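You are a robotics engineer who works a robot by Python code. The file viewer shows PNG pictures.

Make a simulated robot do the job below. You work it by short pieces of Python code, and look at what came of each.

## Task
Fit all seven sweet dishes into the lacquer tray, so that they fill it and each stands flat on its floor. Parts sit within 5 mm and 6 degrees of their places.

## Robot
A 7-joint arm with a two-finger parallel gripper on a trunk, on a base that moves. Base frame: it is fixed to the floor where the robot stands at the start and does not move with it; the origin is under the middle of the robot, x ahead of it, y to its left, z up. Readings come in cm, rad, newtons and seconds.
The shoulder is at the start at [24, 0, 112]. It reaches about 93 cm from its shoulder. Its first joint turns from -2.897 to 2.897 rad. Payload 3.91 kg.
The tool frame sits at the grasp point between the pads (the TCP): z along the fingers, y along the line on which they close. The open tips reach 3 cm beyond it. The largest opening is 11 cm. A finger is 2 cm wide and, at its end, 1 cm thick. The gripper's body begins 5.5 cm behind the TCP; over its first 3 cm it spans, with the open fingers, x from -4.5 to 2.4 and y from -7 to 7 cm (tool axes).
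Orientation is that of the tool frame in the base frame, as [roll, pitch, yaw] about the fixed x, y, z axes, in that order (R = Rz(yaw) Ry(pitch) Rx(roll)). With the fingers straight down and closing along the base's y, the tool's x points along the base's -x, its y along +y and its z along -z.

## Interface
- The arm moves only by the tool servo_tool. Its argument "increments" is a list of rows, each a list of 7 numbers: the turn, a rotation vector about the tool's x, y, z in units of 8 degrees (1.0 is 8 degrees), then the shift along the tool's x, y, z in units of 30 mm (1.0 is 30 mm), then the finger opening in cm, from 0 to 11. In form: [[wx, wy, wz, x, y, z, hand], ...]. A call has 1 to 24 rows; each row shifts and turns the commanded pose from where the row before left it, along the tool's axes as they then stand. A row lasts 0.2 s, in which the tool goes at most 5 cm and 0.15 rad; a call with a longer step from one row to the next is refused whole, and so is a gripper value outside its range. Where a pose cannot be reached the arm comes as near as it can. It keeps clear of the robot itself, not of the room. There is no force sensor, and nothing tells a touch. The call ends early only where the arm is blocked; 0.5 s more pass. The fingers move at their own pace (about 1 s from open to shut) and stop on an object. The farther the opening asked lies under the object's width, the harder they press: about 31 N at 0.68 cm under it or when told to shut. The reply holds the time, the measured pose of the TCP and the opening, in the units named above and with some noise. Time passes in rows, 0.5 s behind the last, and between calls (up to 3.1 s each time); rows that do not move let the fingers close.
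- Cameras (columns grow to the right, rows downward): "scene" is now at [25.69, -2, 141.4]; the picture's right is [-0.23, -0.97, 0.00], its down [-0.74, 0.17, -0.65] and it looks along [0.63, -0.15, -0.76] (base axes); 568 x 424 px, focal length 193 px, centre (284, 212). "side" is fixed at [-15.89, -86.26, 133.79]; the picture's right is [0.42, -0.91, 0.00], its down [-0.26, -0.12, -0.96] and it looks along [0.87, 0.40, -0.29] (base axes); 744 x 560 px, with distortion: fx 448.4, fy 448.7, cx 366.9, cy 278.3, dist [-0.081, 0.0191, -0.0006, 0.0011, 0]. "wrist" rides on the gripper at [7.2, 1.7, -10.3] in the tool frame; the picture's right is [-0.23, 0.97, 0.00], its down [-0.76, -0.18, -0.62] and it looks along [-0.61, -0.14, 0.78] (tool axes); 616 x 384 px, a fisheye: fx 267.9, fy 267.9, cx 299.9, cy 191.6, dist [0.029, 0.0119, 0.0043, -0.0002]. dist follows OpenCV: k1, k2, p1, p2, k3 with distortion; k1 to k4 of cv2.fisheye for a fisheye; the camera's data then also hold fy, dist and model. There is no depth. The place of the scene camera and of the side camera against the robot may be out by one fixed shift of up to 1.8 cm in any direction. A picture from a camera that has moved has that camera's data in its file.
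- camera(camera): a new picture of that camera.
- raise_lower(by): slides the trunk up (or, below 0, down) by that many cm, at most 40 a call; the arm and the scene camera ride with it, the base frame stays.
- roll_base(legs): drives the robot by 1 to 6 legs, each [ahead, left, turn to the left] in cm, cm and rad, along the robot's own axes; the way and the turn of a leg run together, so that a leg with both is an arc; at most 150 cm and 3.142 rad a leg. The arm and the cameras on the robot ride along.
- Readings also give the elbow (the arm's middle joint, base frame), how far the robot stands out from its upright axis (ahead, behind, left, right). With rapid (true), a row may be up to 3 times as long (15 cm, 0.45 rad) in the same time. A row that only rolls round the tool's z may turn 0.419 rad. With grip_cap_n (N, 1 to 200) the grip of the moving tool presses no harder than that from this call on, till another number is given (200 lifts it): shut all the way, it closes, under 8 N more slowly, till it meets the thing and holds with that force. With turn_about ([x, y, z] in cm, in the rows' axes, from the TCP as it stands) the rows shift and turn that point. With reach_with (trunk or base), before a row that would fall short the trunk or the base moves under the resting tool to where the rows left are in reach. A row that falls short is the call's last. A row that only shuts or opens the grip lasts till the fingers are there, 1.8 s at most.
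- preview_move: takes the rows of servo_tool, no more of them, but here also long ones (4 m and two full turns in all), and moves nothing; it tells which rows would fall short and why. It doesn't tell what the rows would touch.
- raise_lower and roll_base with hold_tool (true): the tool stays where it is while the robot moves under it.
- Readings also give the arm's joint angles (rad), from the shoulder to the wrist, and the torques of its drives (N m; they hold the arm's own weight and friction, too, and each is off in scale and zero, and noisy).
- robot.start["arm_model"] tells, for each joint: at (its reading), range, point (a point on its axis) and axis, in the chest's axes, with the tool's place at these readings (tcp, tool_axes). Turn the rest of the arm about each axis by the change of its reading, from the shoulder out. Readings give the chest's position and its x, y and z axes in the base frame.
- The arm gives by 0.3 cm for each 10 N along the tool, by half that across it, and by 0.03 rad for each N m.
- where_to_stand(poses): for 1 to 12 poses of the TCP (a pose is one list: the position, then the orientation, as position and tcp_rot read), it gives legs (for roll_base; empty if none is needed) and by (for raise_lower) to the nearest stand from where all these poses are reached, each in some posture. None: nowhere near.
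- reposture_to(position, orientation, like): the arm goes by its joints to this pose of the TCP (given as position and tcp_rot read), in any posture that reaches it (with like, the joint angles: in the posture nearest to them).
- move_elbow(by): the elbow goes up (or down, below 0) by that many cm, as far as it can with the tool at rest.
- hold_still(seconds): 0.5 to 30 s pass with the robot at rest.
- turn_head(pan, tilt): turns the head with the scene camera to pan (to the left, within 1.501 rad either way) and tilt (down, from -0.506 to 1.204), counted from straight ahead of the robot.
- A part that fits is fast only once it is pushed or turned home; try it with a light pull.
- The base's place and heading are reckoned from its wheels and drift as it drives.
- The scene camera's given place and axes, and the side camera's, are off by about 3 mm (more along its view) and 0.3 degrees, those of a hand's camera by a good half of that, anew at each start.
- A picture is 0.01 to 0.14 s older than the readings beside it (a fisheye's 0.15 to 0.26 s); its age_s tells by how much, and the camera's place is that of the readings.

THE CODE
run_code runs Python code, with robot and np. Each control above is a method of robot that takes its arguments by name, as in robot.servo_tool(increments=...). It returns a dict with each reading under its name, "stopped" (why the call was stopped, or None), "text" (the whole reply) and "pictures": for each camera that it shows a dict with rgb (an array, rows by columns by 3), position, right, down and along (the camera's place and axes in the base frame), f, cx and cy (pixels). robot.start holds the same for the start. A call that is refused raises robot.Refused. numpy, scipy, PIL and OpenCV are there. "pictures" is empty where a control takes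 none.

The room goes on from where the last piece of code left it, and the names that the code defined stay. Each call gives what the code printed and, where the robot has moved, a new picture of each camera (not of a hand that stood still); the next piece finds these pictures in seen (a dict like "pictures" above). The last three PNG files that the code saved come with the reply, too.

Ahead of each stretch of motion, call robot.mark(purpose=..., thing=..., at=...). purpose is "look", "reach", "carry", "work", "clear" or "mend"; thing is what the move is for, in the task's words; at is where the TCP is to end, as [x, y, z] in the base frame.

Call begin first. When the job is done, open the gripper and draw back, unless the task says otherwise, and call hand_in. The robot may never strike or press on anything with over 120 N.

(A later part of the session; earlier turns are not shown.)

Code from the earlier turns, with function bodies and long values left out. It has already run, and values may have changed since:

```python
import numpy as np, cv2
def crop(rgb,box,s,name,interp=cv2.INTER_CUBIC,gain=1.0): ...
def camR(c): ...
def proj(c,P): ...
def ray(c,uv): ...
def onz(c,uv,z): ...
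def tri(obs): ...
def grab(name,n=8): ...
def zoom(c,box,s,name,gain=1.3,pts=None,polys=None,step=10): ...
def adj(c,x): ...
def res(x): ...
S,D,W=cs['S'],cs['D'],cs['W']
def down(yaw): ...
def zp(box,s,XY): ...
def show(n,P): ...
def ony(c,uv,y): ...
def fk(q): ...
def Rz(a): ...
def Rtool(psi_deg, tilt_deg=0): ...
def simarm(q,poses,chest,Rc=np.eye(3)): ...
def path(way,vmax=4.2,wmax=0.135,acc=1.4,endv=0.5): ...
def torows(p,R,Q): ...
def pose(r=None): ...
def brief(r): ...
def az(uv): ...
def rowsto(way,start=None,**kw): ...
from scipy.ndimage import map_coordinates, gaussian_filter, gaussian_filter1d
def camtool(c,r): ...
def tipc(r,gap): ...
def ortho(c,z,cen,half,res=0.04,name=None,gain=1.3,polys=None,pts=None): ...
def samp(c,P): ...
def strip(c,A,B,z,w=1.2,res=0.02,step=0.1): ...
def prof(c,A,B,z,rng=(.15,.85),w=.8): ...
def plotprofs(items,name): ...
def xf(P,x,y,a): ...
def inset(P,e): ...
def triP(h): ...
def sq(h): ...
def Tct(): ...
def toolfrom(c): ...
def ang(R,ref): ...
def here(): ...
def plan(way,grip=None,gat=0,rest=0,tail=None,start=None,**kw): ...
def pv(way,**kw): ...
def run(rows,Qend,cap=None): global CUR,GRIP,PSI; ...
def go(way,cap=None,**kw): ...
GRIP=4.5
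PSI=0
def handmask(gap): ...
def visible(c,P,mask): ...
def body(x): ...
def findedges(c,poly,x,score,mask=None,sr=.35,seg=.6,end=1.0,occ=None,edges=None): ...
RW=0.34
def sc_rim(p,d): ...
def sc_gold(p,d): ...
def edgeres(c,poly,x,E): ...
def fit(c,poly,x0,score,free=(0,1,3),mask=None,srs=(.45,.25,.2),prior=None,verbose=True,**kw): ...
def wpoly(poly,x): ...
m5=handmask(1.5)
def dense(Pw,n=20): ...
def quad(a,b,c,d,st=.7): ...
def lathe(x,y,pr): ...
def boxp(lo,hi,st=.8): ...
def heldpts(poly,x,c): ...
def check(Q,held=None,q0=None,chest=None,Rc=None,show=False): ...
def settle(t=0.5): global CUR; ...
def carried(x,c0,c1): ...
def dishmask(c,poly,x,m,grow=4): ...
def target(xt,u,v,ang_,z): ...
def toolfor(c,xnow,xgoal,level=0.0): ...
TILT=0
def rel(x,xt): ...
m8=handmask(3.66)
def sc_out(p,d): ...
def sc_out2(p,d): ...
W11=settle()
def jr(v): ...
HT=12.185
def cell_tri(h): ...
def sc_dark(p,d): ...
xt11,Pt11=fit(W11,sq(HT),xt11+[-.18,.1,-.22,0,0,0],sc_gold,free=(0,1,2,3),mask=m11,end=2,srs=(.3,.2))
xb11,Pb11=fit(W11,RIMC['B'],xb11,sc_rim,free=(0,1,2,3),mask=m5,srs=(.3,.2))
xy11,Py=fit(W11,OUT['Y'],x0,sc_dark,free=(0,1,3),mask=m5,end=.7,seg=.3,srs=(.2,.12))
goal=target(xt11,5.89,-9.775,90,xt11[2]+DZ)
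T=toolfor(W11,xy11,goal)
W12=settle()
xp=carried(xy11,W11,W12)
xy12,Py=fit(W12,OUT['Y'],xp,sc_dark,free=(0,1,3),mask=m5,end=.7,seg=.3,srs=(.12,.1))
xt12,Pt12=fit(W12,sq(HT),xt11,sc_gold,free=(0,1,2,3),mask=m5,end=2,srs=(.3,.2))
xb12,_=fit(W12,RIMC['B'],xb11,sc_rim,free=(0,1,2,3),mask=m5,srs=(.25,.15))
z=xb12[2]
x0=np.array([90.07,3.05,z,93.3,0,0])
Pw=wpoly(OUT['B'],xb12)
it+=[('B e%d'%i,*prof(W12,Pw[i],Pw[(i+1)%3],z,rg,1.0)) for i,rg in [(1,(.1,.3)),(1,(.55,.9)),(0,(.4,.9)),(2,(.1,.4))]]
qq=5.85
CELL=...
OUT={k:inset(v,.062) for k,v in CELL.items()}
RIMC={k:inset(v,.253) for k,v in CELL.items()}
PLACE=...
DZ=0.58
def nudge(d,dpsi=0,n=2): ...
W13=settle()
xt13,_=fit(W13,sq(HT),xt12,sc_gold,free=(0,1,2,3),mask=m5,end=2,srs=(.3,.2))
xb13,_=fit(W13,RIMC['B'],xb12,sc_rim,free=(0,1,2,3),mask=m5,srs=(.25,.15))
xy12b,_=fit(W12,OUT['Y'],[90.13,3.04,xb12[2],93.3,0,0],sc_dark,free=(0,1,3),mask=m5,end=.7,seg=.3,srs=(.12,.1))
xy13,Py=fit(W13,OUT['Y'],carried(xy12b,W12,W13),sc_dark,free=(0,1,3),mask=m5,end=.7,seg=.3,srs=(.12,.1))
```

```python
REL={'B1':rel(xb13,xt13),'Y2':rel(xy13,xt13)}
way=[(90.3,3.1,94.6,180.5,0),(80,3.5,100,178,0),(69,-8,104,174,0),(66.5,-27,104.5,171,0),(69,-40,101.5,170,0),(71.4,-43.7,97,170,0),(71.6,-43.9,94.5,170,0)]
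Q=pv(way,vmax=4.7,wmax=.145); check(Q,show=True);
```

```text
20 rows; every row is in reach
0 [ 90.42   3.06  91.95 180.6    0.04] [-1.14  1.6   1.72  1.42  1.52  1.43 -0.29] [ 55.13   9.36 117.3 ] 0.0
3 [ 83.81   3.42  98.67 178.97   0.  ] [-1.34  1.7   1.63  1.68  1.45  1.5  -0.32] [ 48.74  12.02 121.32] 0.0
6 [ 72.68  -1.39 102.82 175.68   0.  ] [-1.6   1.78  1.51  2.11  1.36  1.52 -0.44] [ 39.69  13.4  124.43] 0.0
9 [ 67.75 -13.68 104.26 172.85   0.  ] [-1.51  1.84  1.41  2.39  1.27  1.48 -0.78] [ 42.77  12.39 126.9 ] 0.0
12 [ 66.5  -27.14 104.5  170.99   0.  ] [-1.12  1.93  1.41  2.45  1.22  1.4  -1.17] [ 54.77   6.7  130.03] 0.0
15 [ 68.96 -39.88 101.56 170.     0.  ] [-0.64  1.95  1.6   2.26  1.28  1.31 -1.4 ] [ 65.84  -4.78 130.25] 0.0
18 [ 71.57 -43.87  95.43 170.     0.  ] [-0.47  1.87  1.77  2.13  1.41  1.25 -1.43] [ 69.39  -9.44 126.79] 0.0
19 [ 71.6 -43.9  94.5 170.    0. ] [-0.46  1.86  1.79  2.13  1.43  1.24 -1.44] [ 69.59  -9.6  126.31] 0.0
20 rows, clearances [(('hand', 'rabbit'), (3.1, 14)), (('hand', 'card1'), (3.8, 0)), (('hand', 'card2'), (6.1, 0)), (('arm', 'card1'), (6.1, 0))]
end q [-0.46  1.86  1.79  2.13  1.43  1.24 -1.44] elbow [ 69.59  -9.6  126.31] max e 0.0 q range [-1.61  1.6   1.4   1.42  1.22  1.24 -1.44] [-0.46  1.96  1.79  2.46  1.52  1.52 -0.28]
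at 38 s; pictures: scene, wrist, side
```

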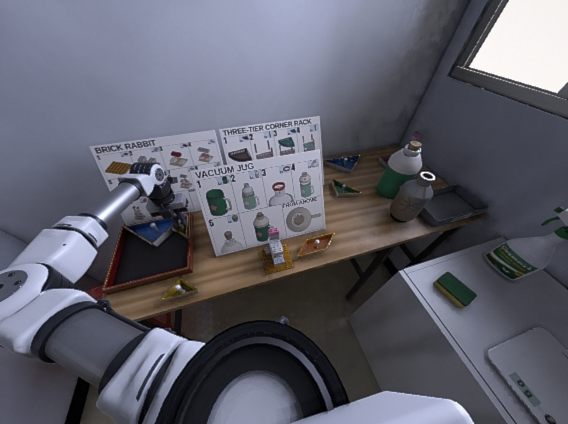

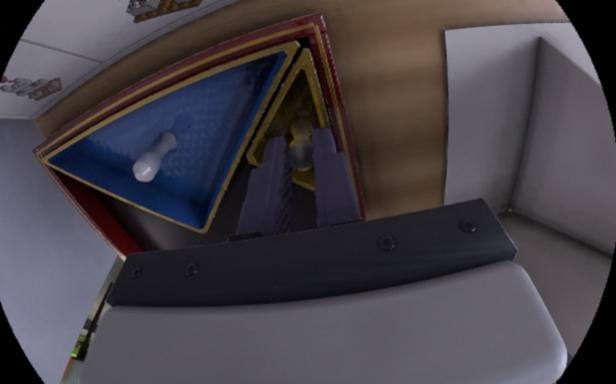

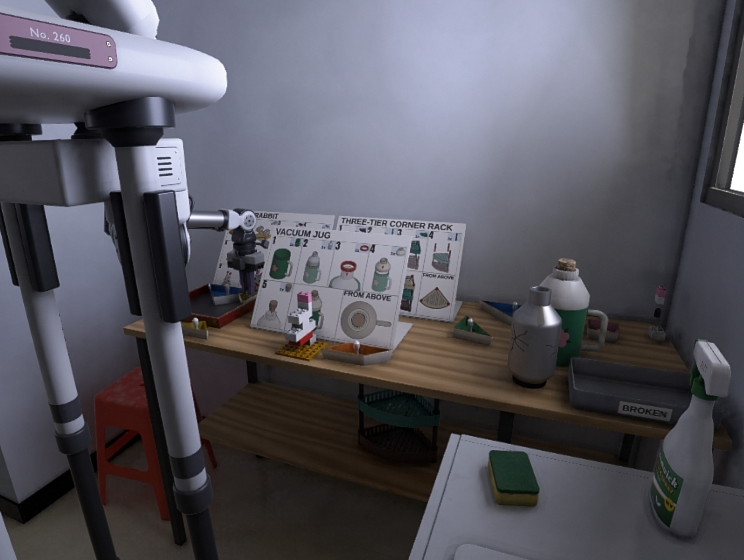

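```python
def release(thing,gap=3.6):
    p,R=here(); robot.mark(purpose="clear",thing=thing,at=[float(a) for a in p])
    run([[0,0,0,0,0,0,gap]],np.array([*p,PSI,TILT])); return grab('wrist',4)
W14=release("right yellow sweet dish")
robot.mark(purpose="reach",thing="orange sweet dish",at=[71.6,-43.9,89.8])
way=[(90.3,3.1,94.6,180.5,0),(80,3.5,100.5,178,0),(69,-8,105,174,0),(66.5,-27,105.5,171,0),(69,-40.5,102,170,0),(71.4,-43.7,97,170,0),(71.6,-43.9,94.5,170,0)]
Q=go(way,vmax=4.7,wmax=.145)
W15=settle()
xo,P=fit(W15,RIMC['O'],[71.6,-43.95,86.25,2.5,0,0],sc_rim,mask=m8)
fit(W15,RIMC['O'],xo,sc_rim,mask=m8,free=(0,1,2,3))
ortho(W15,86.25,(71.6,-44),10,0.02,'a.png',polys=[wpoly(OUT['O'],xo)],pts=P);
zoom(W15,(200,20,400,240),4,'b.png',pts=proj(W15,[[xo[0],xo[1],87.65],[xo[0],xo[1],84.2]]))
ortho(W14,87.1,(91,4),6,0.015,'c.png',gain=1.6);
```

```text
{'stopped': None, 'time_s': 38.6, 'position': [90.4, 3.12, 90.68], 'tcp_rot': [-3.141, 0.009, 0.011], 'finger_gap': 3.61, 'joint angles': [-1.134, 1.581, 1.73, 1.403, 1.532, 1.422, -0.281], 'elbow': [55.49, 9.15, 116.59], 'chest position': [26.89, -21.82, 116.9], 'robot x, y, heading': [12.39, -21.56, -0.004]}
tool [90.32  3.08 90.67] err [-0.11  0.04 -0.15] [-0.1   0.28 -0.29] torq [0.21, 19.1, -7.89, -0.88, 0.16, 0.02, 0.07]
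{'stopped': None, 'time_s': 43.0, 'position': [71.93, -43.88, 94.36], 'tcp_rot': [-3.136, 0.002, -0.171], 'finger_gap': 3.61, 'joint angles': [-0.466, 1.792, 1.763, 2.107, 1.471, 1.3, -1.438], 'elbow': [69.72, -9.33, 124.1], 'chest position': [26.77, -21.83, 117.0], 'robot x, y, heading': [12.39, -21.57, -0.004]}
tool [ 72.03 -43.97  94.34] err [ 0.43 -0.07 -0.16] [0.12 0.03 0.06] torq [-0.52, 13.54, -7.31, -0.98, 0.27, -0.08, 0.08]
settled 43.5 [ 72.01 -43.95  94.37] [170.08  -0.  ] 3.61
fit [71.664, -44.514, 86.25, 3.208, 0.0, 0.0] n 21 mad 0.015 [(0, 7, 0.0), (1, 6, 0.009), (2, 5, 0.015), (3, 3, 0.004)]
fit [71.662, -44.518, 86.25, 3.167, 0.0, 0.0] n 21 mad 0.007 [(0, 7, 0.005), (1, 6, -0.007), (2, 5, 0.006), (3, 3, -0.003)]
at 44 s; pictures: scene, wrist, side, a.png, b.png, c.png
```

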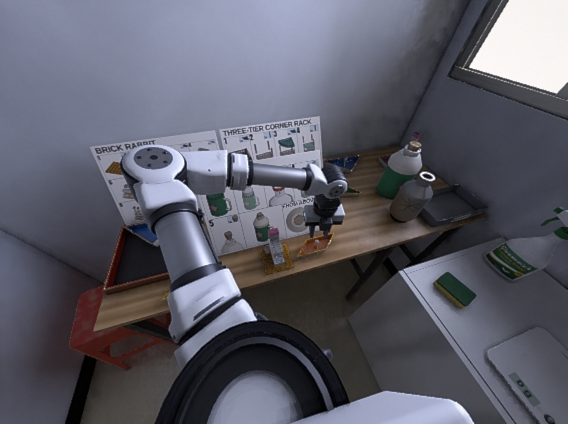

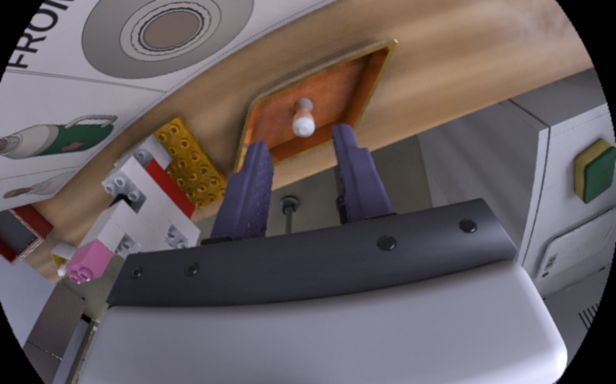

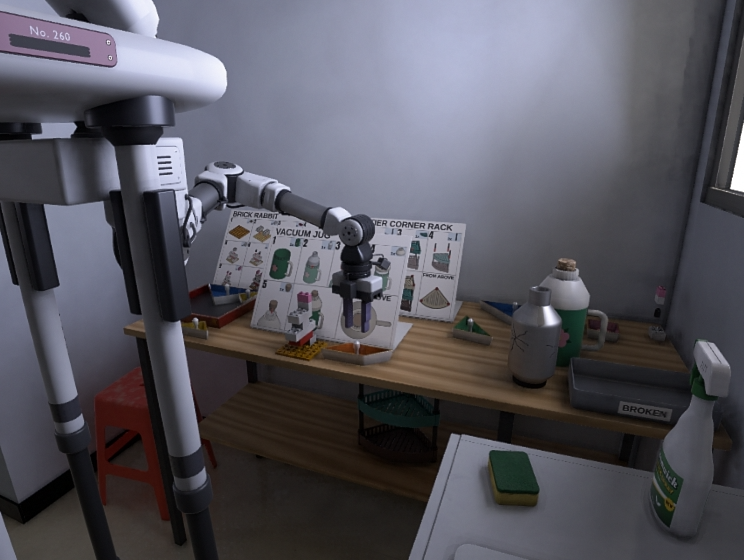

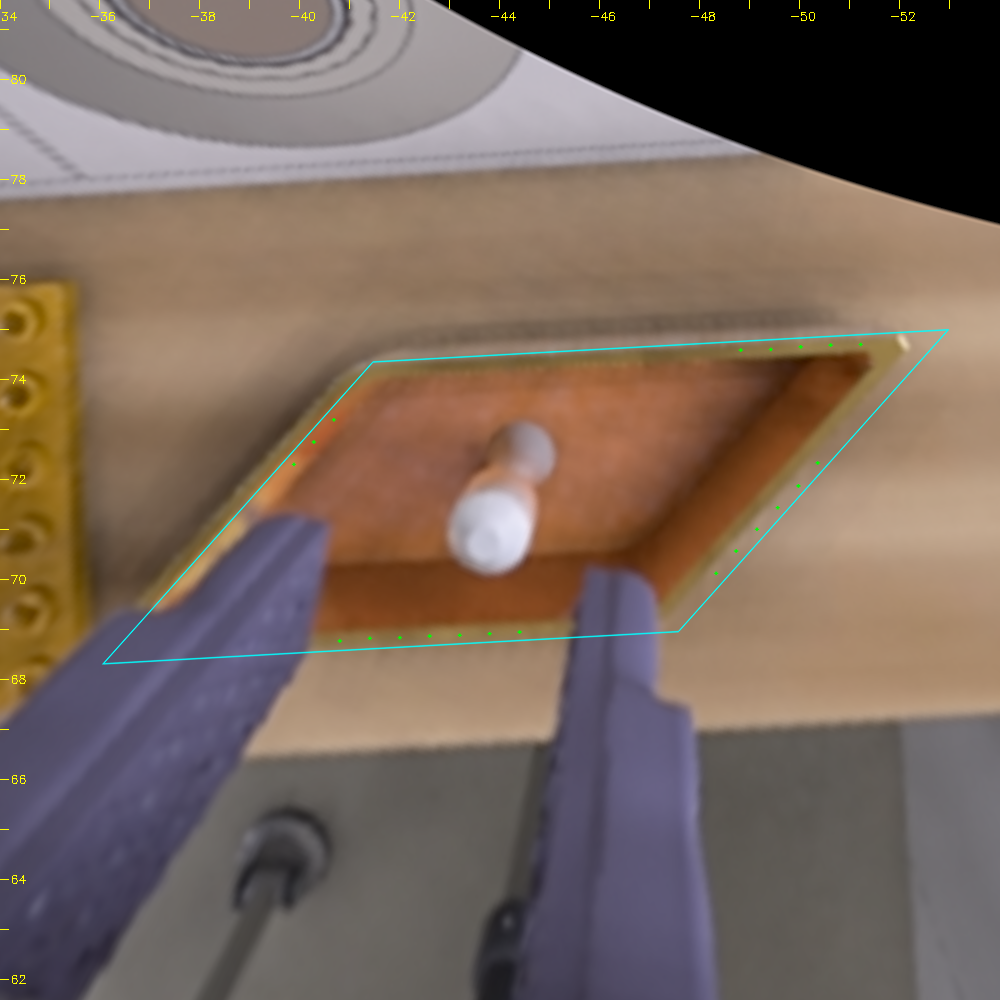

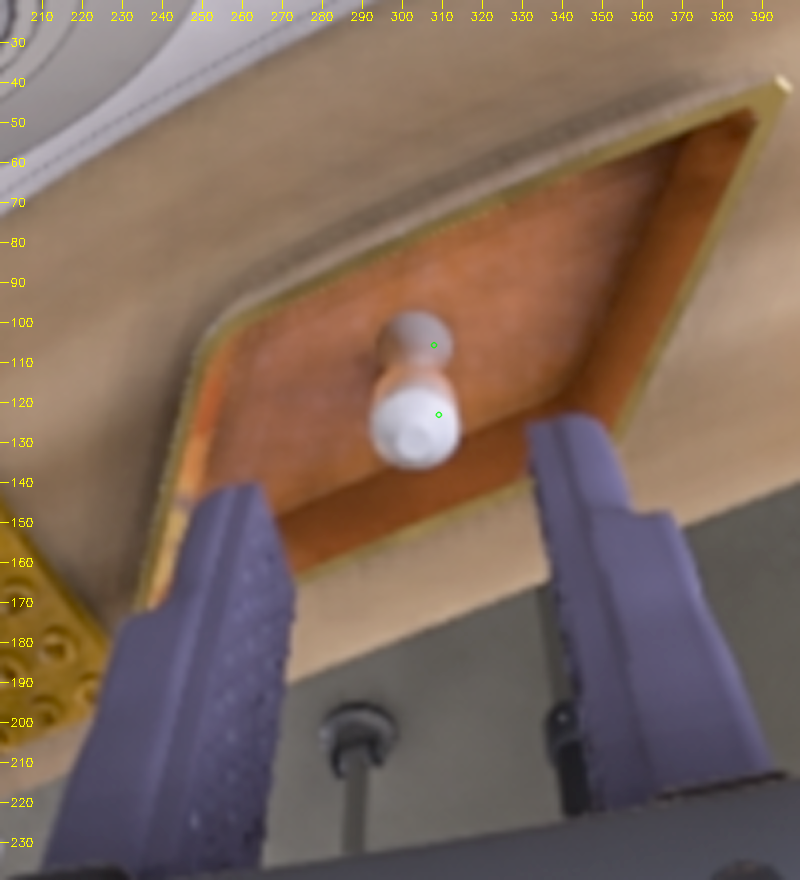

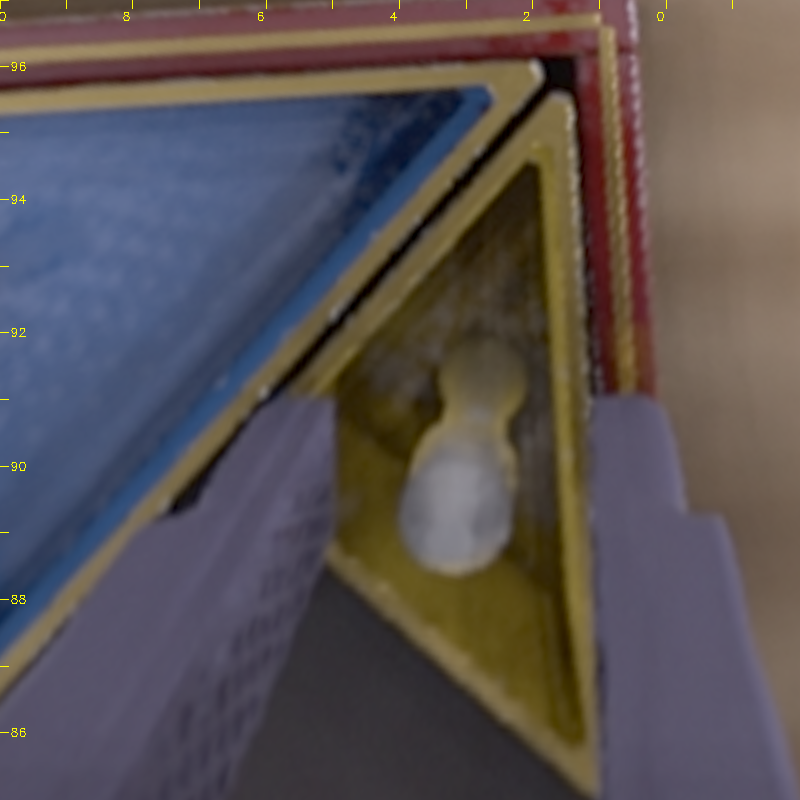

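```python
def mk_rim(w):
    w=np.array(w,float)
    def sc(p,d):
        g=np.gradient(gaussian_filter1d(p,1.5,axis=0),axis=0)/.02
        return np.interp(d-RW/2,d,np.maximum(g@w,0))
    return sc
SCO=mk_rim([-.7,1,0])
k=onz(W15,[(303.4,126.2)],87.65)[0]; print('knob',k,onz(W15,[(303.4,126.2)],87.9)[0],'foot',onz(W15,[(303.6,105.5)],84.2), tri([(W15,(303.4,126.2)),(D,(356.1,343.1))]))
xo,P=fit(W15,RIMC['O'],[71.65,-44.15,86.25,3.1,0,0],SCO,mask=m8)
fit(W15,RIMC['O'],xo,SCO,mask=m8,free=(0,1,2,3))
ortho(W15,86.25,(71.6,-44),10,0.02,'a.png',polys=[wpoly(OUT['O'],xo)],pts=P);
```

```text
knob [ 71.61 -44.06  87.65] [ 71.72 -44.1   87.9 ] foot [[ 71.82 -44.2   84.2 ]] (array([ 71.57, -43.97,  87.64]), [0.09, 0.09])
fit [71.65, -44.137, 86.25, 3.299, 0.0, 0.0] n 33 mad 0.011 [(0, 7, 0.012), (1, 9, -0.0), (2, 14, 0.006), (3, 3, 0.104)]
fit [71.724, -44.085, 86.444, 2.999, 0.0, 0.0] n 33 mad 0.001 [(0, 7, -0.001), (1, 9, 0.005), (2, 14, 0.0), (3, 3, 0.0)]
at 44 s; pictures: a.png
```

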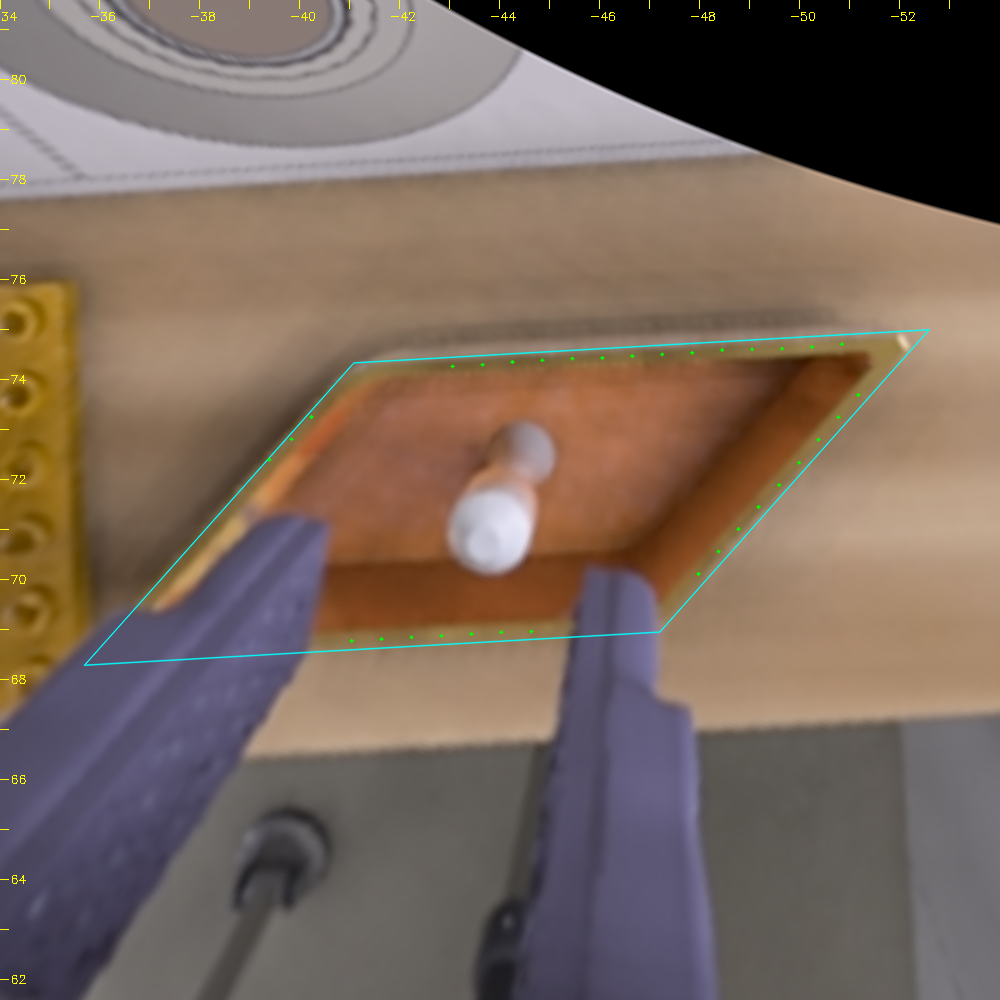

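```python
robot.mark(purpose="reach",thing="orange sweet dish",at=[71.67,-44.1,89.8])
Q=go([(71.68,-44.1,92,170,0),(71.67,-44.1,89.8,170,0)],rest=1,tail=0,vmax=2.0)
W16=grab('wrist')
xo16,P=fit(W16,RIMC['O'],[71.67,-44.1,86.25,3.1,0,0],SCO,mask=m5,srs=(.3,.2))
fit(W16,RIMC['O'],xo16,SCO,mask=m5,free=(0,1,2,3),srs=(.2,.2))
ortho(W16,86.25,(71.6,-44),10,0.02,'a.png',polys=[wpoly(OUT['O'],xo16)],pts=P);
XT=xt13.copy()
held=heldpts(OUT['O'],xo16,W16)
T=toolfor(W16,xo16,target(XT,*PLACE['O'],90.2)); print(T)
way=[(71.4,-44.1,93.5,170,0),(68.5,-45,102,170,0),(66.5,-38,108,170,0),(66.3,-22,108,170,0),(68.5,0,104,170,0),(73.5,13,98,T[3],0),T]
Q=pv(way,vmax=4.7,wmax=.145); check(Q,held);
```

```text
{'stopped': None, 'time_s': 46.3, 'position': [71.49, -43.97, 89.82], 'tcp_rot': [-3.138, 0.002, -0.171], 'finger_gap': 1.42, 'joint angles': [-0.436, 1.735, 1.857, 2.1, 1.569, 1.246, -1.47], 'elbow': [70.69, -9.92, 121.95], 'chest position': [26.77, -21.82, 117.0], 'robot x, y, heading': [12.39, -21.57, -0.004]}
tool [ 71.61 -44.02  89.78] err [-0.06  0.08 -0.02] [0.14 0.12 0.01] torq [-0.27, 13.94, -7.26, -0.32, 0.31, -0.16, 0.06]
fit [71.661, -44.15, 86.25, 2.656, 0.0, 0.0] n 32 mad 0.003 [(1, 9, 0.017), (2, 14, 0.001), (3, 9, -0.0)]
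fit [71.679, -44.137, 86.363, 2.966, 0.0, 0.0] n 32 mad 0.001 [(1, 9, -0.0), (2, 14, -0.001), (3, 9, -0.004)]
(np.float64(74.8746739575291), np.float64(14.777174911219268), np.float64(93.73069562130618), np.float64(170.9227819426843), 0)
21 rows; every row is in reach
21 rows, clearances [(('dish', 'card1'), (3.9, 0)), (('dish', 'rabbit'), (4.2, 9)), (('hand', 'card1'), (4.3, 0)), (('hand', 'rabbit'), (5.1, 0))]
end q [-1.62  1.49  1.57  1.69  1.65  1.58  0.08] elbow [ 38.71  14.13 114.12] max e 0.0 q range [-1.71  1.49  1.26  1.69  1.16  1.26 -1.49] [-0.45  1.95  1.83  2.43  1.65  1.7   0.08]
at 46 s; pictures: scene, wrist, side, a.png
```

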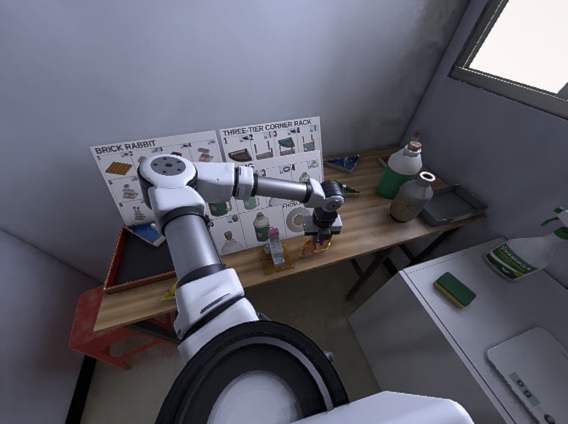

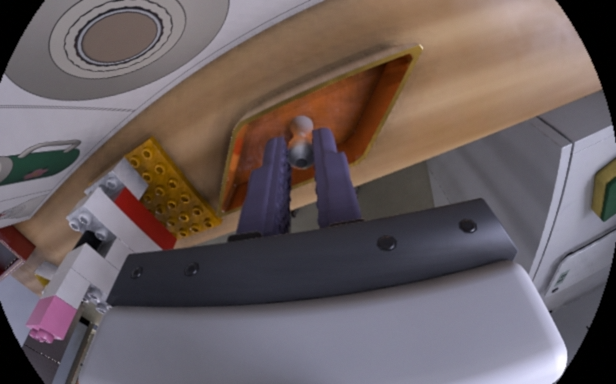

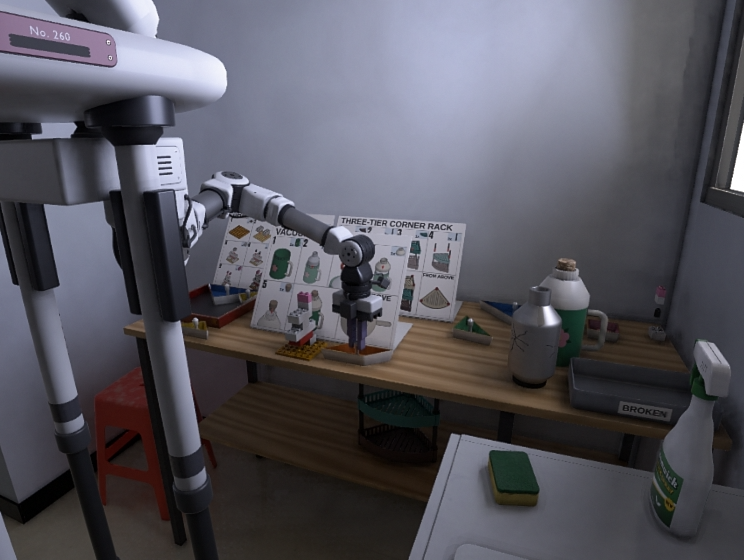

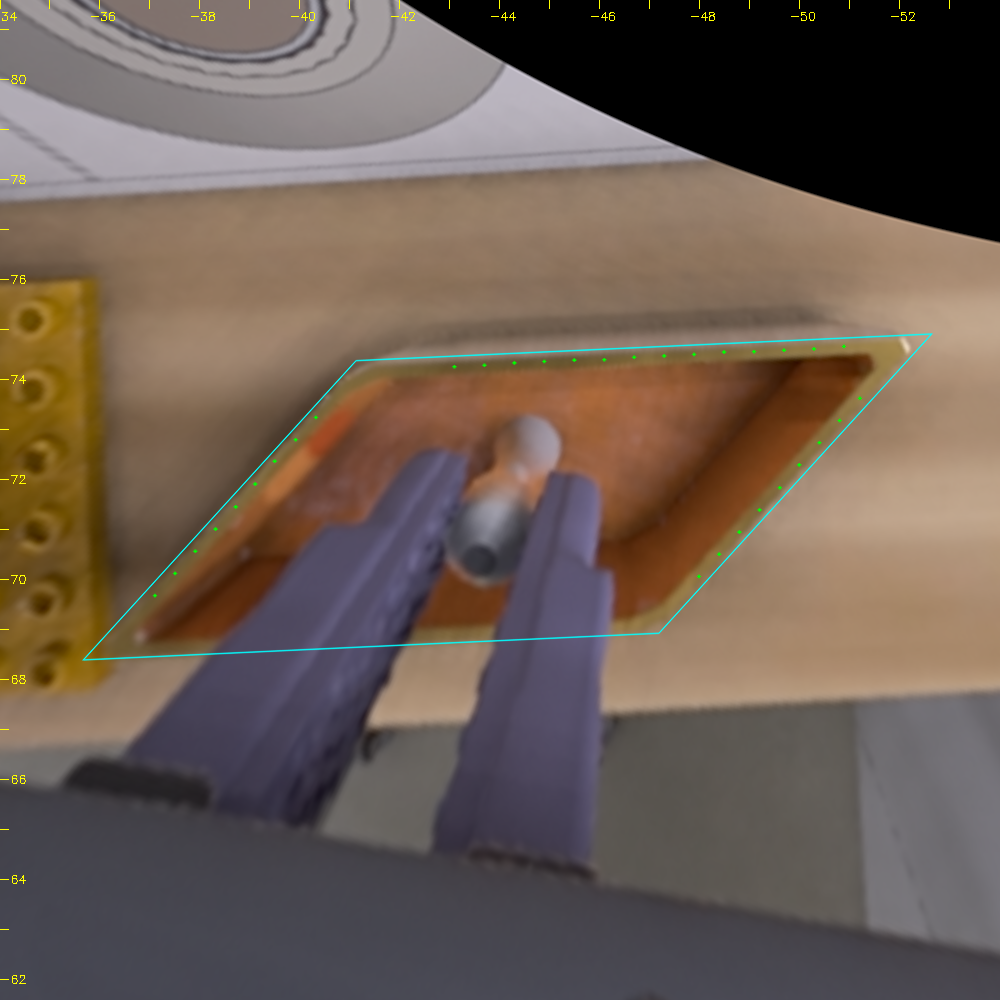

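```python
xo16=np.array([71.67,-44.145,86.28,2.9,0,0]); T=toolfor(W16,xo16,target(XT,*PLACE['O'],90.2)); way[-1]=T
robot.mark(purpose="carry",thing="orange sweet dish",at=[float(T[0]),float(T[1]),90.6])
Q=go(way,vmax=4.7,wmax=.145)
W17=settle()
xp=carried(xo16,W16,W17); print(xp)
xo17,P=fit(W17,RIMC['O'],xp,SCO,mask=m5,srs=(.2,.15))
m17=dishmask(W17,OUT['O'],xo17,m5,3)
xt17,Pt=fit(W17,sq(HT),XT,sc_gold,free=(0,1,2,3),mask=m17,end=1,srs=(.45,.3,.2))
print(rel(xo17,xt17),PLACE['O'])
zoom(W17,(0,0,616,300),2.5,'a.png',step=20,pts=proj(W17,np.r_[P,Pt]));
```

```text
{'stopped': None, 'time_s': 51.0, 'position': [74.64, 14.75, 93.65], 'tcp_rot': [-3.14, -0.005, -0.157], 'finger_gap': 1.42, 'joint angles': [-1.628, 1.494, 1.573, 1.709, 1.649, 1.576, 0.073], 'elbow': [38.45, 14.32, 114.12], 'chest position': [26.77, -21.81, 117.0], 'robot x, y, heading': [12.39, -21.56, -0.004]}
tool [74.66 14.72 93.74] err [-0.21 -0.05  0.03] [-0.02 -0.24  0.28] torq [-0.21, 16.85, -8.66, 0.76, 0.22, -0.11, 0.0]
settled 51.5 [74.67 14.69 93.69] [170.97   0.24] 1.42
[74.75 14.55 90.2   3.86 -0.18 -0.36]
fit [74.756, 14.552, 90.198, 3.701, -0.179, -0.362] n 32 mad 0.008 [(1, 9, 0.006), (2, 14, 0.006), (3, 9, 0.011)]
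fit [83.916, 12.262, 86.414, 3.497, 0.0, 0.0] n 49 mad 0.001 [(0, 8, -0.0), (2, 28, -0.0), (3, 13, -0.0)]
[-9.    2.84  3.78  0.2 ] (-8.774999999999999, 2.925, 0)
at 51 s; pictures: scene, wrist, side, a.png
```

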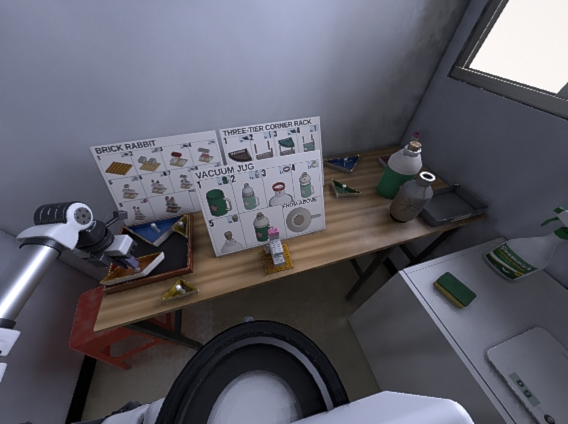

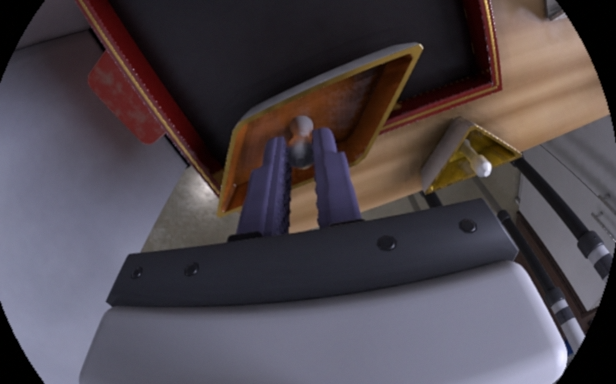

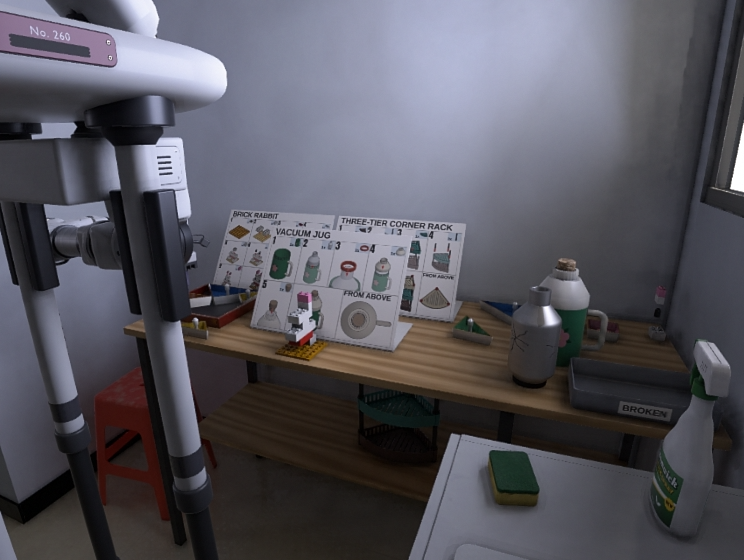

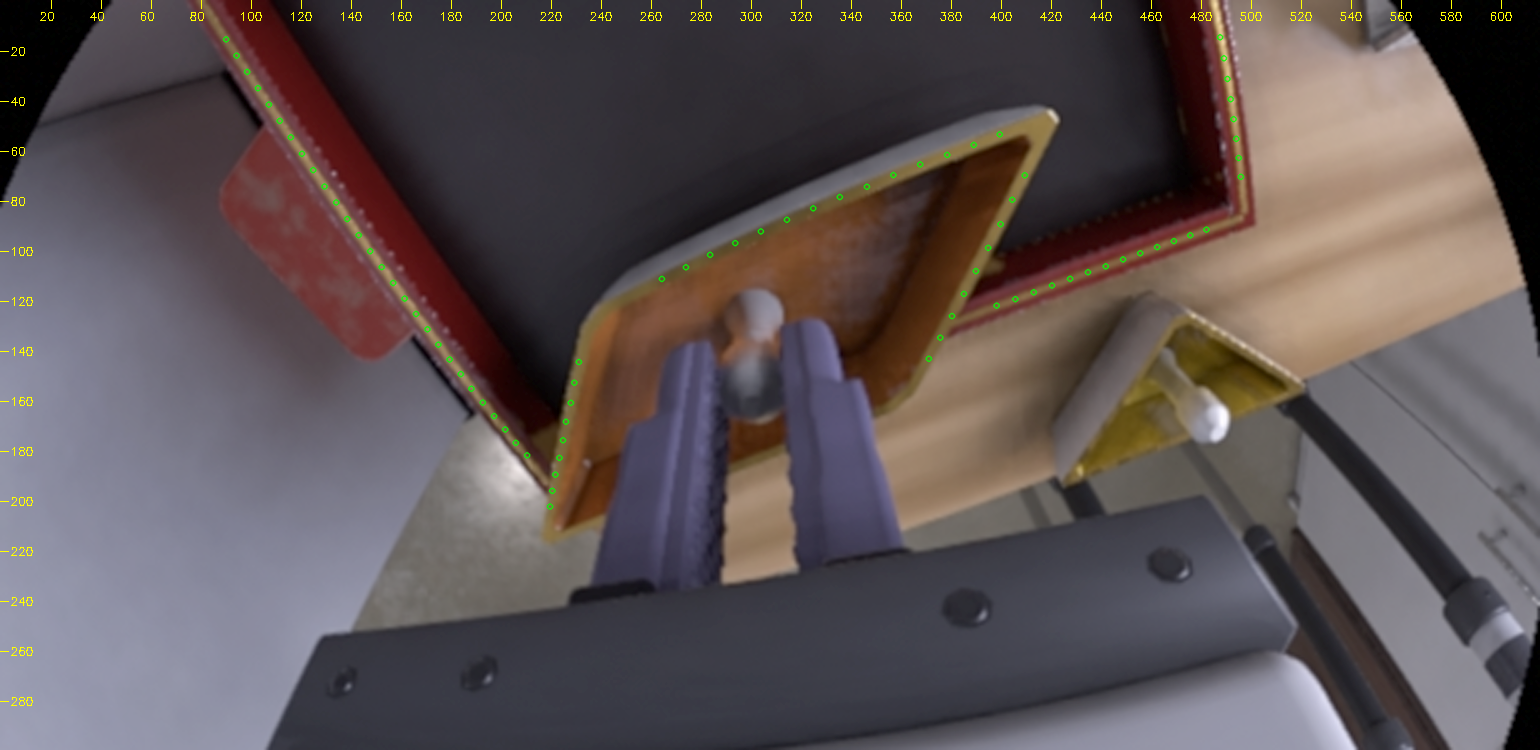

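```python
def lower(thing,c,xd,goal,zt=None):
    T=list(toolfor(c,xd,goal))
    if zt is not None: T[2]=zt
    print('T',np.array(T)); p,_=toolfrom(c)
    robot.mark(purpose="carry",thing=thing,at=[float(a) for a in T[:3]])
    go([(T[0],T[1],p[2]-.6,T[3],T[4]),tuple(T)],vmax=1.0,acc=.6,endv=.25)
    return settle()
W18=lower("orange sweet dish",W17,xo17,target(xt17,-8.8,2.925,0,87.05),90.58)
xo18,P=fit(W18,RIMC['O'],carried(xo17,W17,W18),SCO,mask=m5,srs=(.2,.15))
xt18,Pt=fit(W18,sq(HT),xt17,sc_gold,free=(0,1,2,3),mask=dishmask(W18,OUT['O'],xo18,m5,1),end=1,srs=(.3,.2))
print(rel(xo18,xt18),PLACE['O'])
ortho(W18,xo18[2],(76,13),13,0.025,'a.png',gain=1.6);
```

```text
T [ 74.88  14.78  90.58 170.76   0.  ]
{'stopped': None, 'time_s': 52.9, 'position': [74.9, 14.92, 90.58], 'tcp_rot': [-3.139, -0.003, -0.167], 'finger_gap': 1.42, 'joint angles': [-1.623, 1.454, 1.607, 1.691, 1.693, 1.545, 0.087], 'elbow': [38.55, 14.06, 112.4], 'chest position': [26.83, -21.77, 116.65], 'robot x, y, heading': [12.39, -21.57, -0.004]}
tool [74.76 14.69 90.58] err [-0.12 -0.09 -0.  ] [-0.   -0.22 -0.27] torq [0.24, 17.53, -8.54, 0.73, 0.21, 0.01, 0.07]
settled 53.4 [74.88 14.72 90.61] [170.45   0.2 ] 1.42
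fit [74.964, 14.571, 87.114, 3.135, -0.133, -0.331] n 32 mad 0.008 [(1, 9, 0.007), (2, 14, -0.005), (3, 9, 0.005)]
fit [83.918, 12.227, 86.413, 3.451, 0.0, 0.0] n 55 mad 0.003 [(0, 9, 0.004), (2, 29, -0.002), (3, 17, -0.002)]
[-8.8   2.88  0.7  -0.32] (-8.774999999999999, 2.925, 0)
at 53 s; pictures: scene, wrist, side, a.png
```

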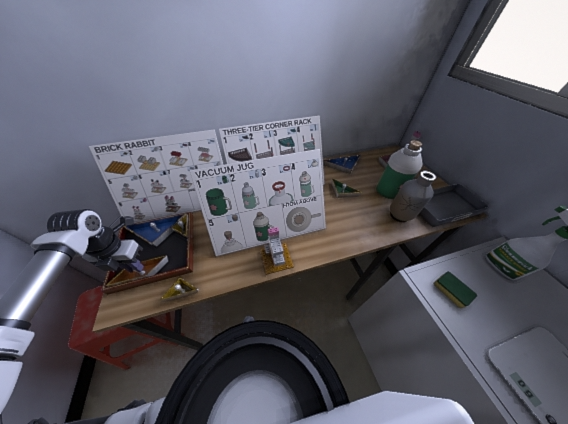

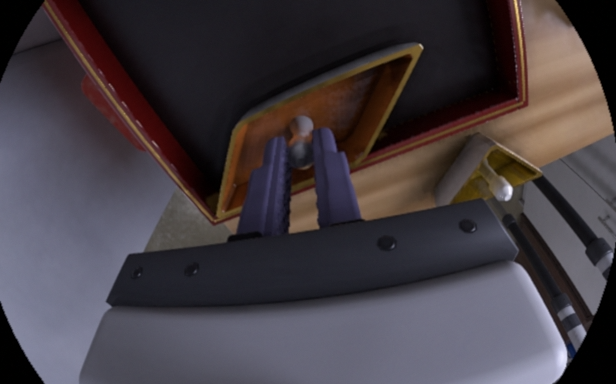

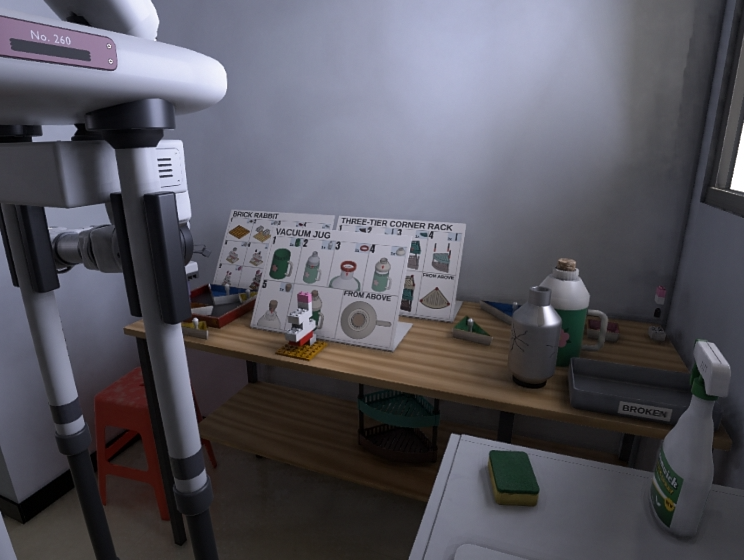

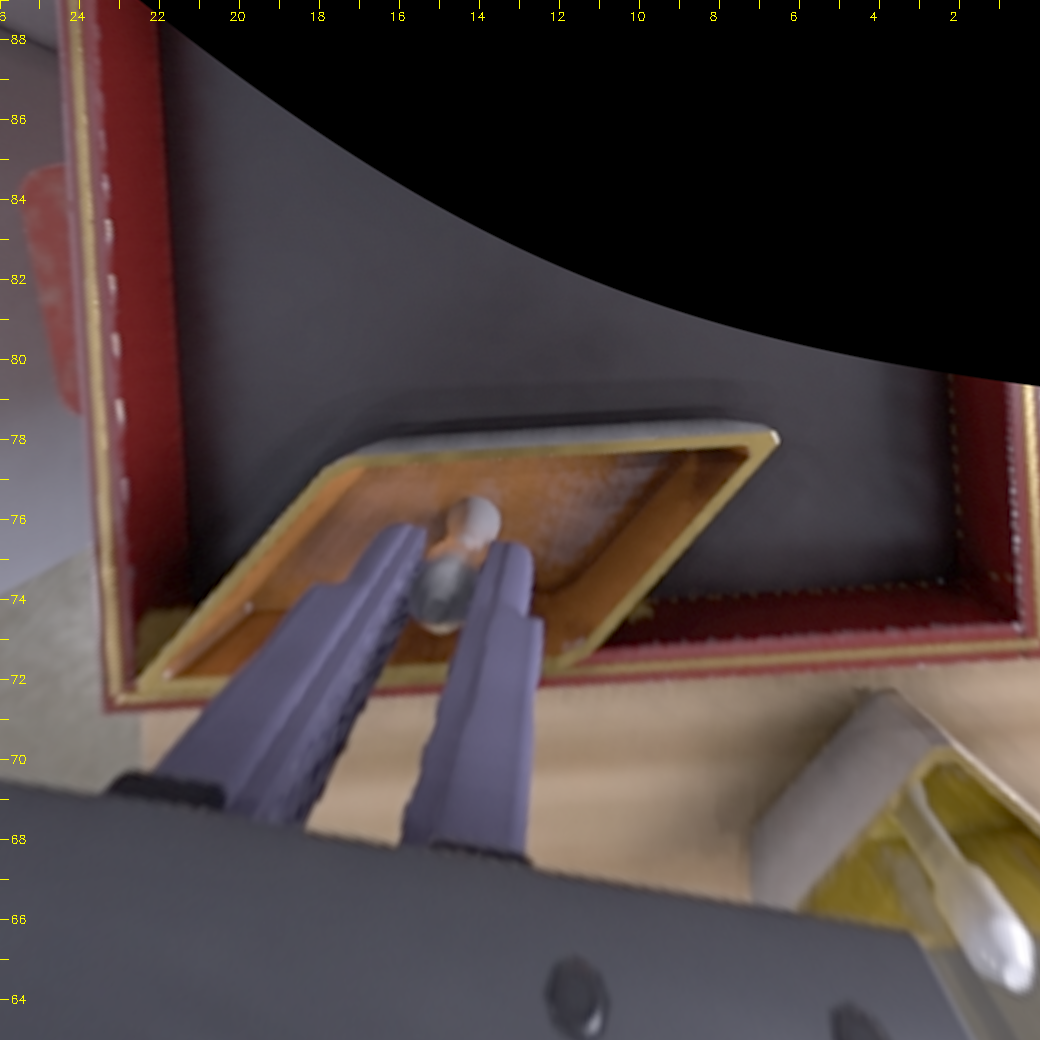

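```python
W19=release("orange sweet dish")
robot.mark(purpose="reach",thing="left yellow sweet dish",at=[65.9,1.6,89.8])
Q=go([(74.7,14.5,94.3,171,0),(70,8,96.3,175,0),(66.3,2.2,95.3,179,0),(65.9,1.6,94.2,180,0)],vmax=4.5)
W20=settle()
xo19,P=fit(W19,RIMC['O'],xo18-[0,0,.1,0,0,0],SCO,mask=m8,srs=(.2,.15),free=(0,1,2,3))
xt19,Pt=fit(W19,sq(HT),xt18,sc_gold,free=(0,1,2,3),mask=dishmask(W19,OUT['O'],xo19,m8,1),end=1,srs=(.3,.2)); print('O',rel(xo19,xt19))
ortho(W20,86.25,(66.5,1.6),7,0.016,'a.png',polys=[wpoly(OUT['Y'],[65.9,1.6,86.25,4.5,0,0])]);
zoom(W20,(200,20,400,240),4,'b.png',step=10);
```

```text
{'stopped': None, 'time_s': 54.1, 'position': [74.91, 14.92, 90.63], 'tcp_rot': [-3.139, -0.003, -0.167], 'finger_gap': 3.61, 'joint angles': [-1.623, 1.454, 1.607, 1.691, 1.693, 1.546, 0.087], 'elbow': [38.58, 14.15, 112.22], 'chest position': [26.83, -21.77, 116.65], 'robot x, y, heading': [12.39, -21.56, -0.004]}
tool [74.9  14.72 90.61] err [0.01 0.01 0.  ] [ 0.03 -0.21 -0.31] torq [0.03, 16.86, -8.22, 0.75, 0.15, -0.02, 0.07]
{'stopped': None, 'time_s': 56.1, 'position': [65.87, 1.62, 94.25], 'tcp_rot': [-3.137, 0.003, 0.0], 'finger_gap': 3.61, 'joint angles': [-1.808, 1.482, 1.59, 2.25, 1.655, 1.616, -0.445], 'elbow': [32.17, 13.89, 113.48], 'chest position': [26.77, -21.79, 116.87], 'robot x, y, heading': [12.39, -21.56, -0.004]}
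tool [65.84  1.65 94.35] err [-0.06  0.05  0.15] [ 0.08  0.23 -0.02] torq [-0.05, 12.37, -7.12, 0.2, 0.07, -0.05, 0.1]
settled 56.6 [65.86  1.66 94.37] [179.95  -0.22] 3.61
fit [74.99, 14.586, 87.109, 3.453, -0.133, -0.331] n 28 mad 0.009 [(0, 6, 0.006), (1, 7, -0.009), (2, 14, 0.008), (3, 1, -0.025)]
fit [83.929, 12.237, 86.398, 3.458, 0.0, 0.0] n 54 mad 0.003 [(0, 9, 0.002), (2, 29, 0.0), (3, 16, -0.002)]
O [-8.78  2.88  0.71 -0.01]
at 57 s; pictures: scene, wrist, side, a.png, b.png
```

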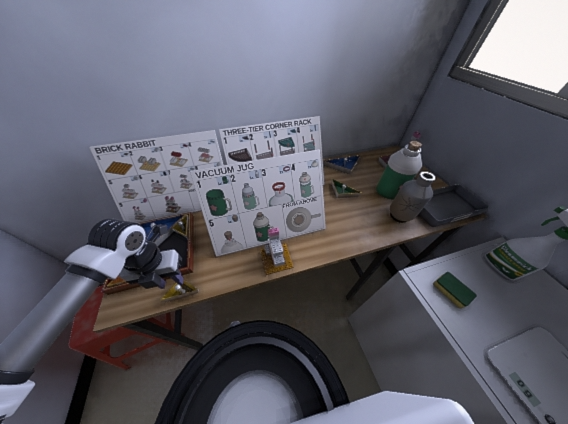

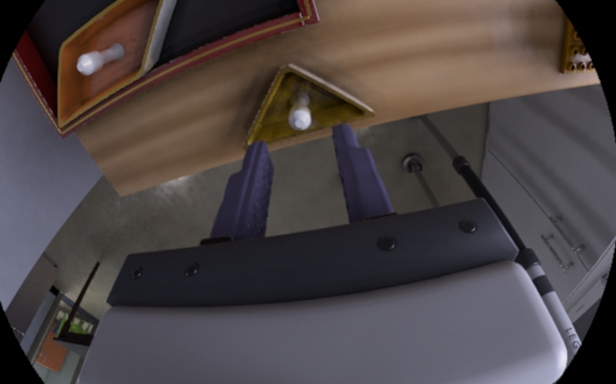

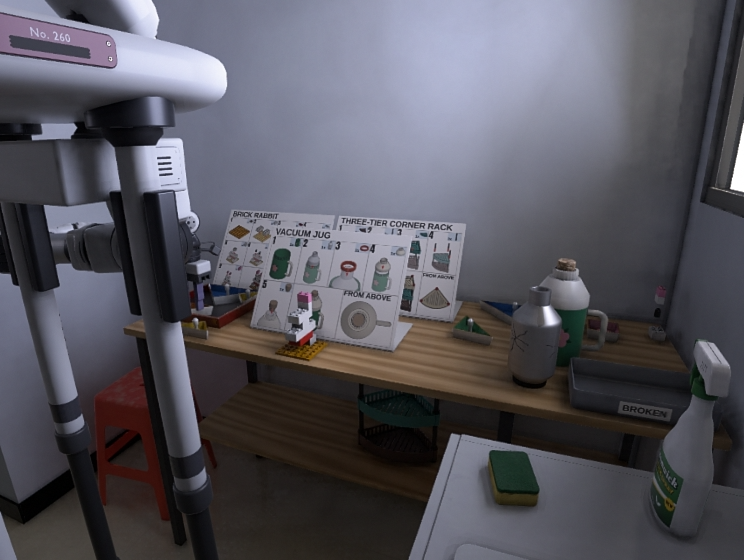

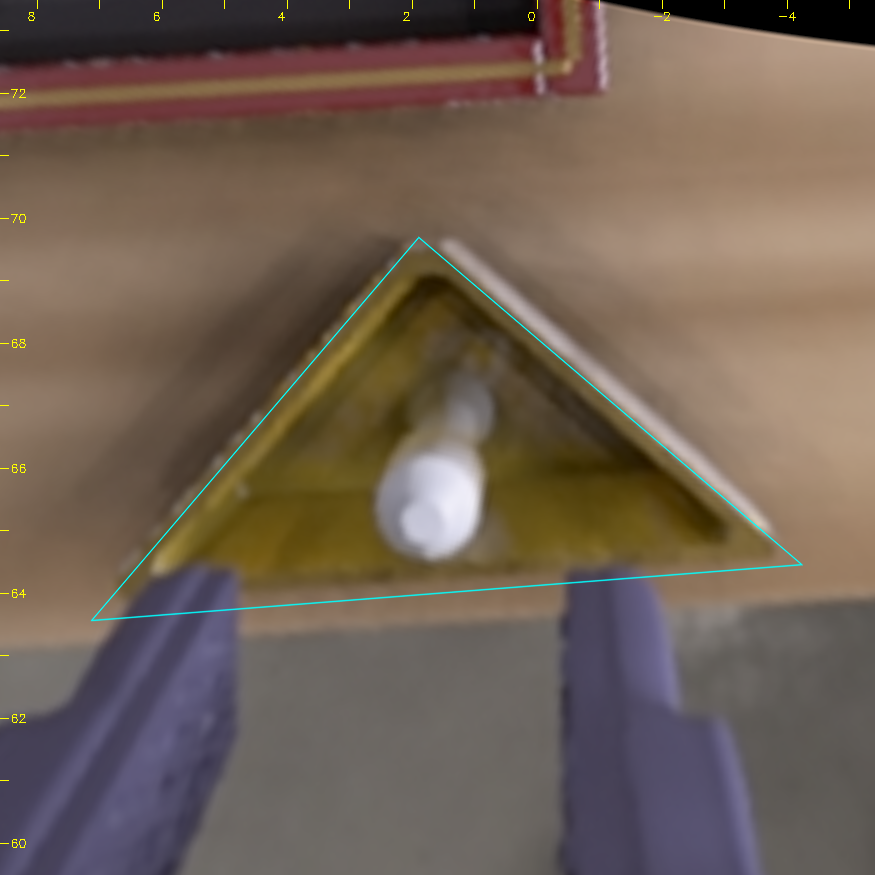

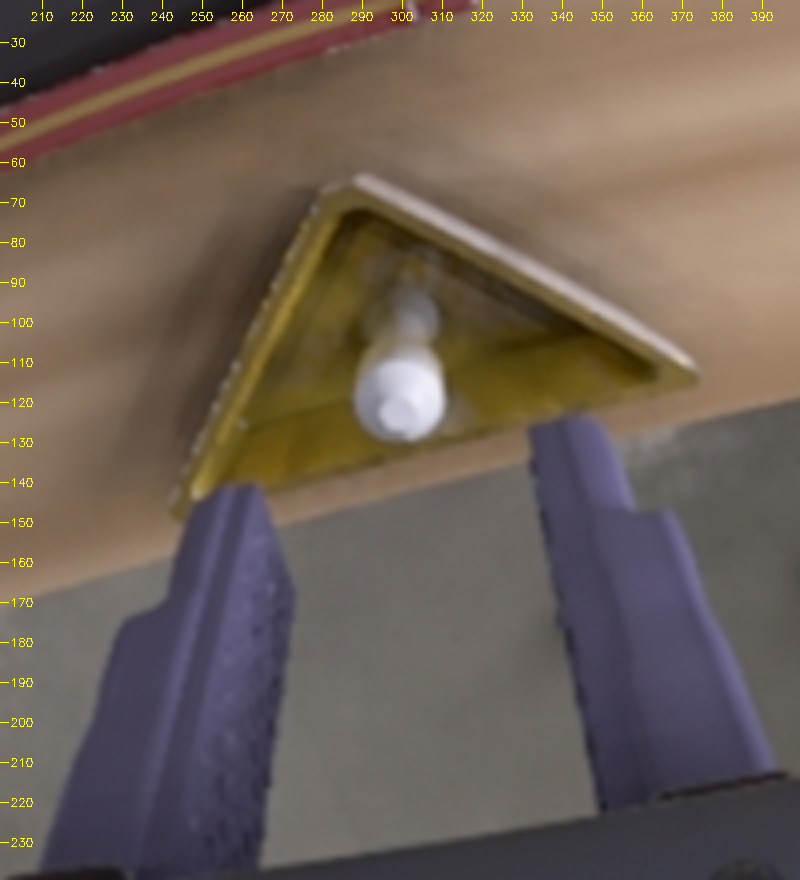

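```python
REL['O']=rel(xo19,xt19)
k=onz(W20,[(299.4,118.8)],87.7)[0]; print(k)
robot.mark(purpose="reach",thing="left yellow sweet dish",at=[float(k[0]),float(k[1]),89.8])
Q=go([(k[0],k[1],92,180,0),(k[0],k[1],89.8,180,0)],rest=1,tail=0,vmax=2.0)
W21=grab('wrist')
ortho(W21,86.25,(66.5,1.6),7,0.016,'a.png',polys=[wpoly(OUT['Y'],[66.0,1.6,86.25,3.8,0,0])]);
```

```text
[66.08  1.59 87.7 ]
{'stopped': None, 'time_s': 59.3, 'position': [66.28, 1.47, 89.65], 'tcp_rot': [-3.139, 0.001, 0.003], 'finger_gap': 1.43, 'joint angles': [-1.803, 1.431, 1.688, 2.229, 1.752, 1.566, -0.442], 'elbow': [32.12, 13.55, 110.97], 'chest position': [26.83, -21.66, 116.4], 'robot x, y, heading': [12.39, -21.57, -0.004]}
tool [66.13  1.59 89.67] err [ 0.05 -0.   -0.13] [-0.06  0.1   0.16] torq [0.29, 12.98, -6.98, 1.33, 0.3, 0.03, 0.0]
at 59 s; pictures: scene, wrist, side, a.png
```

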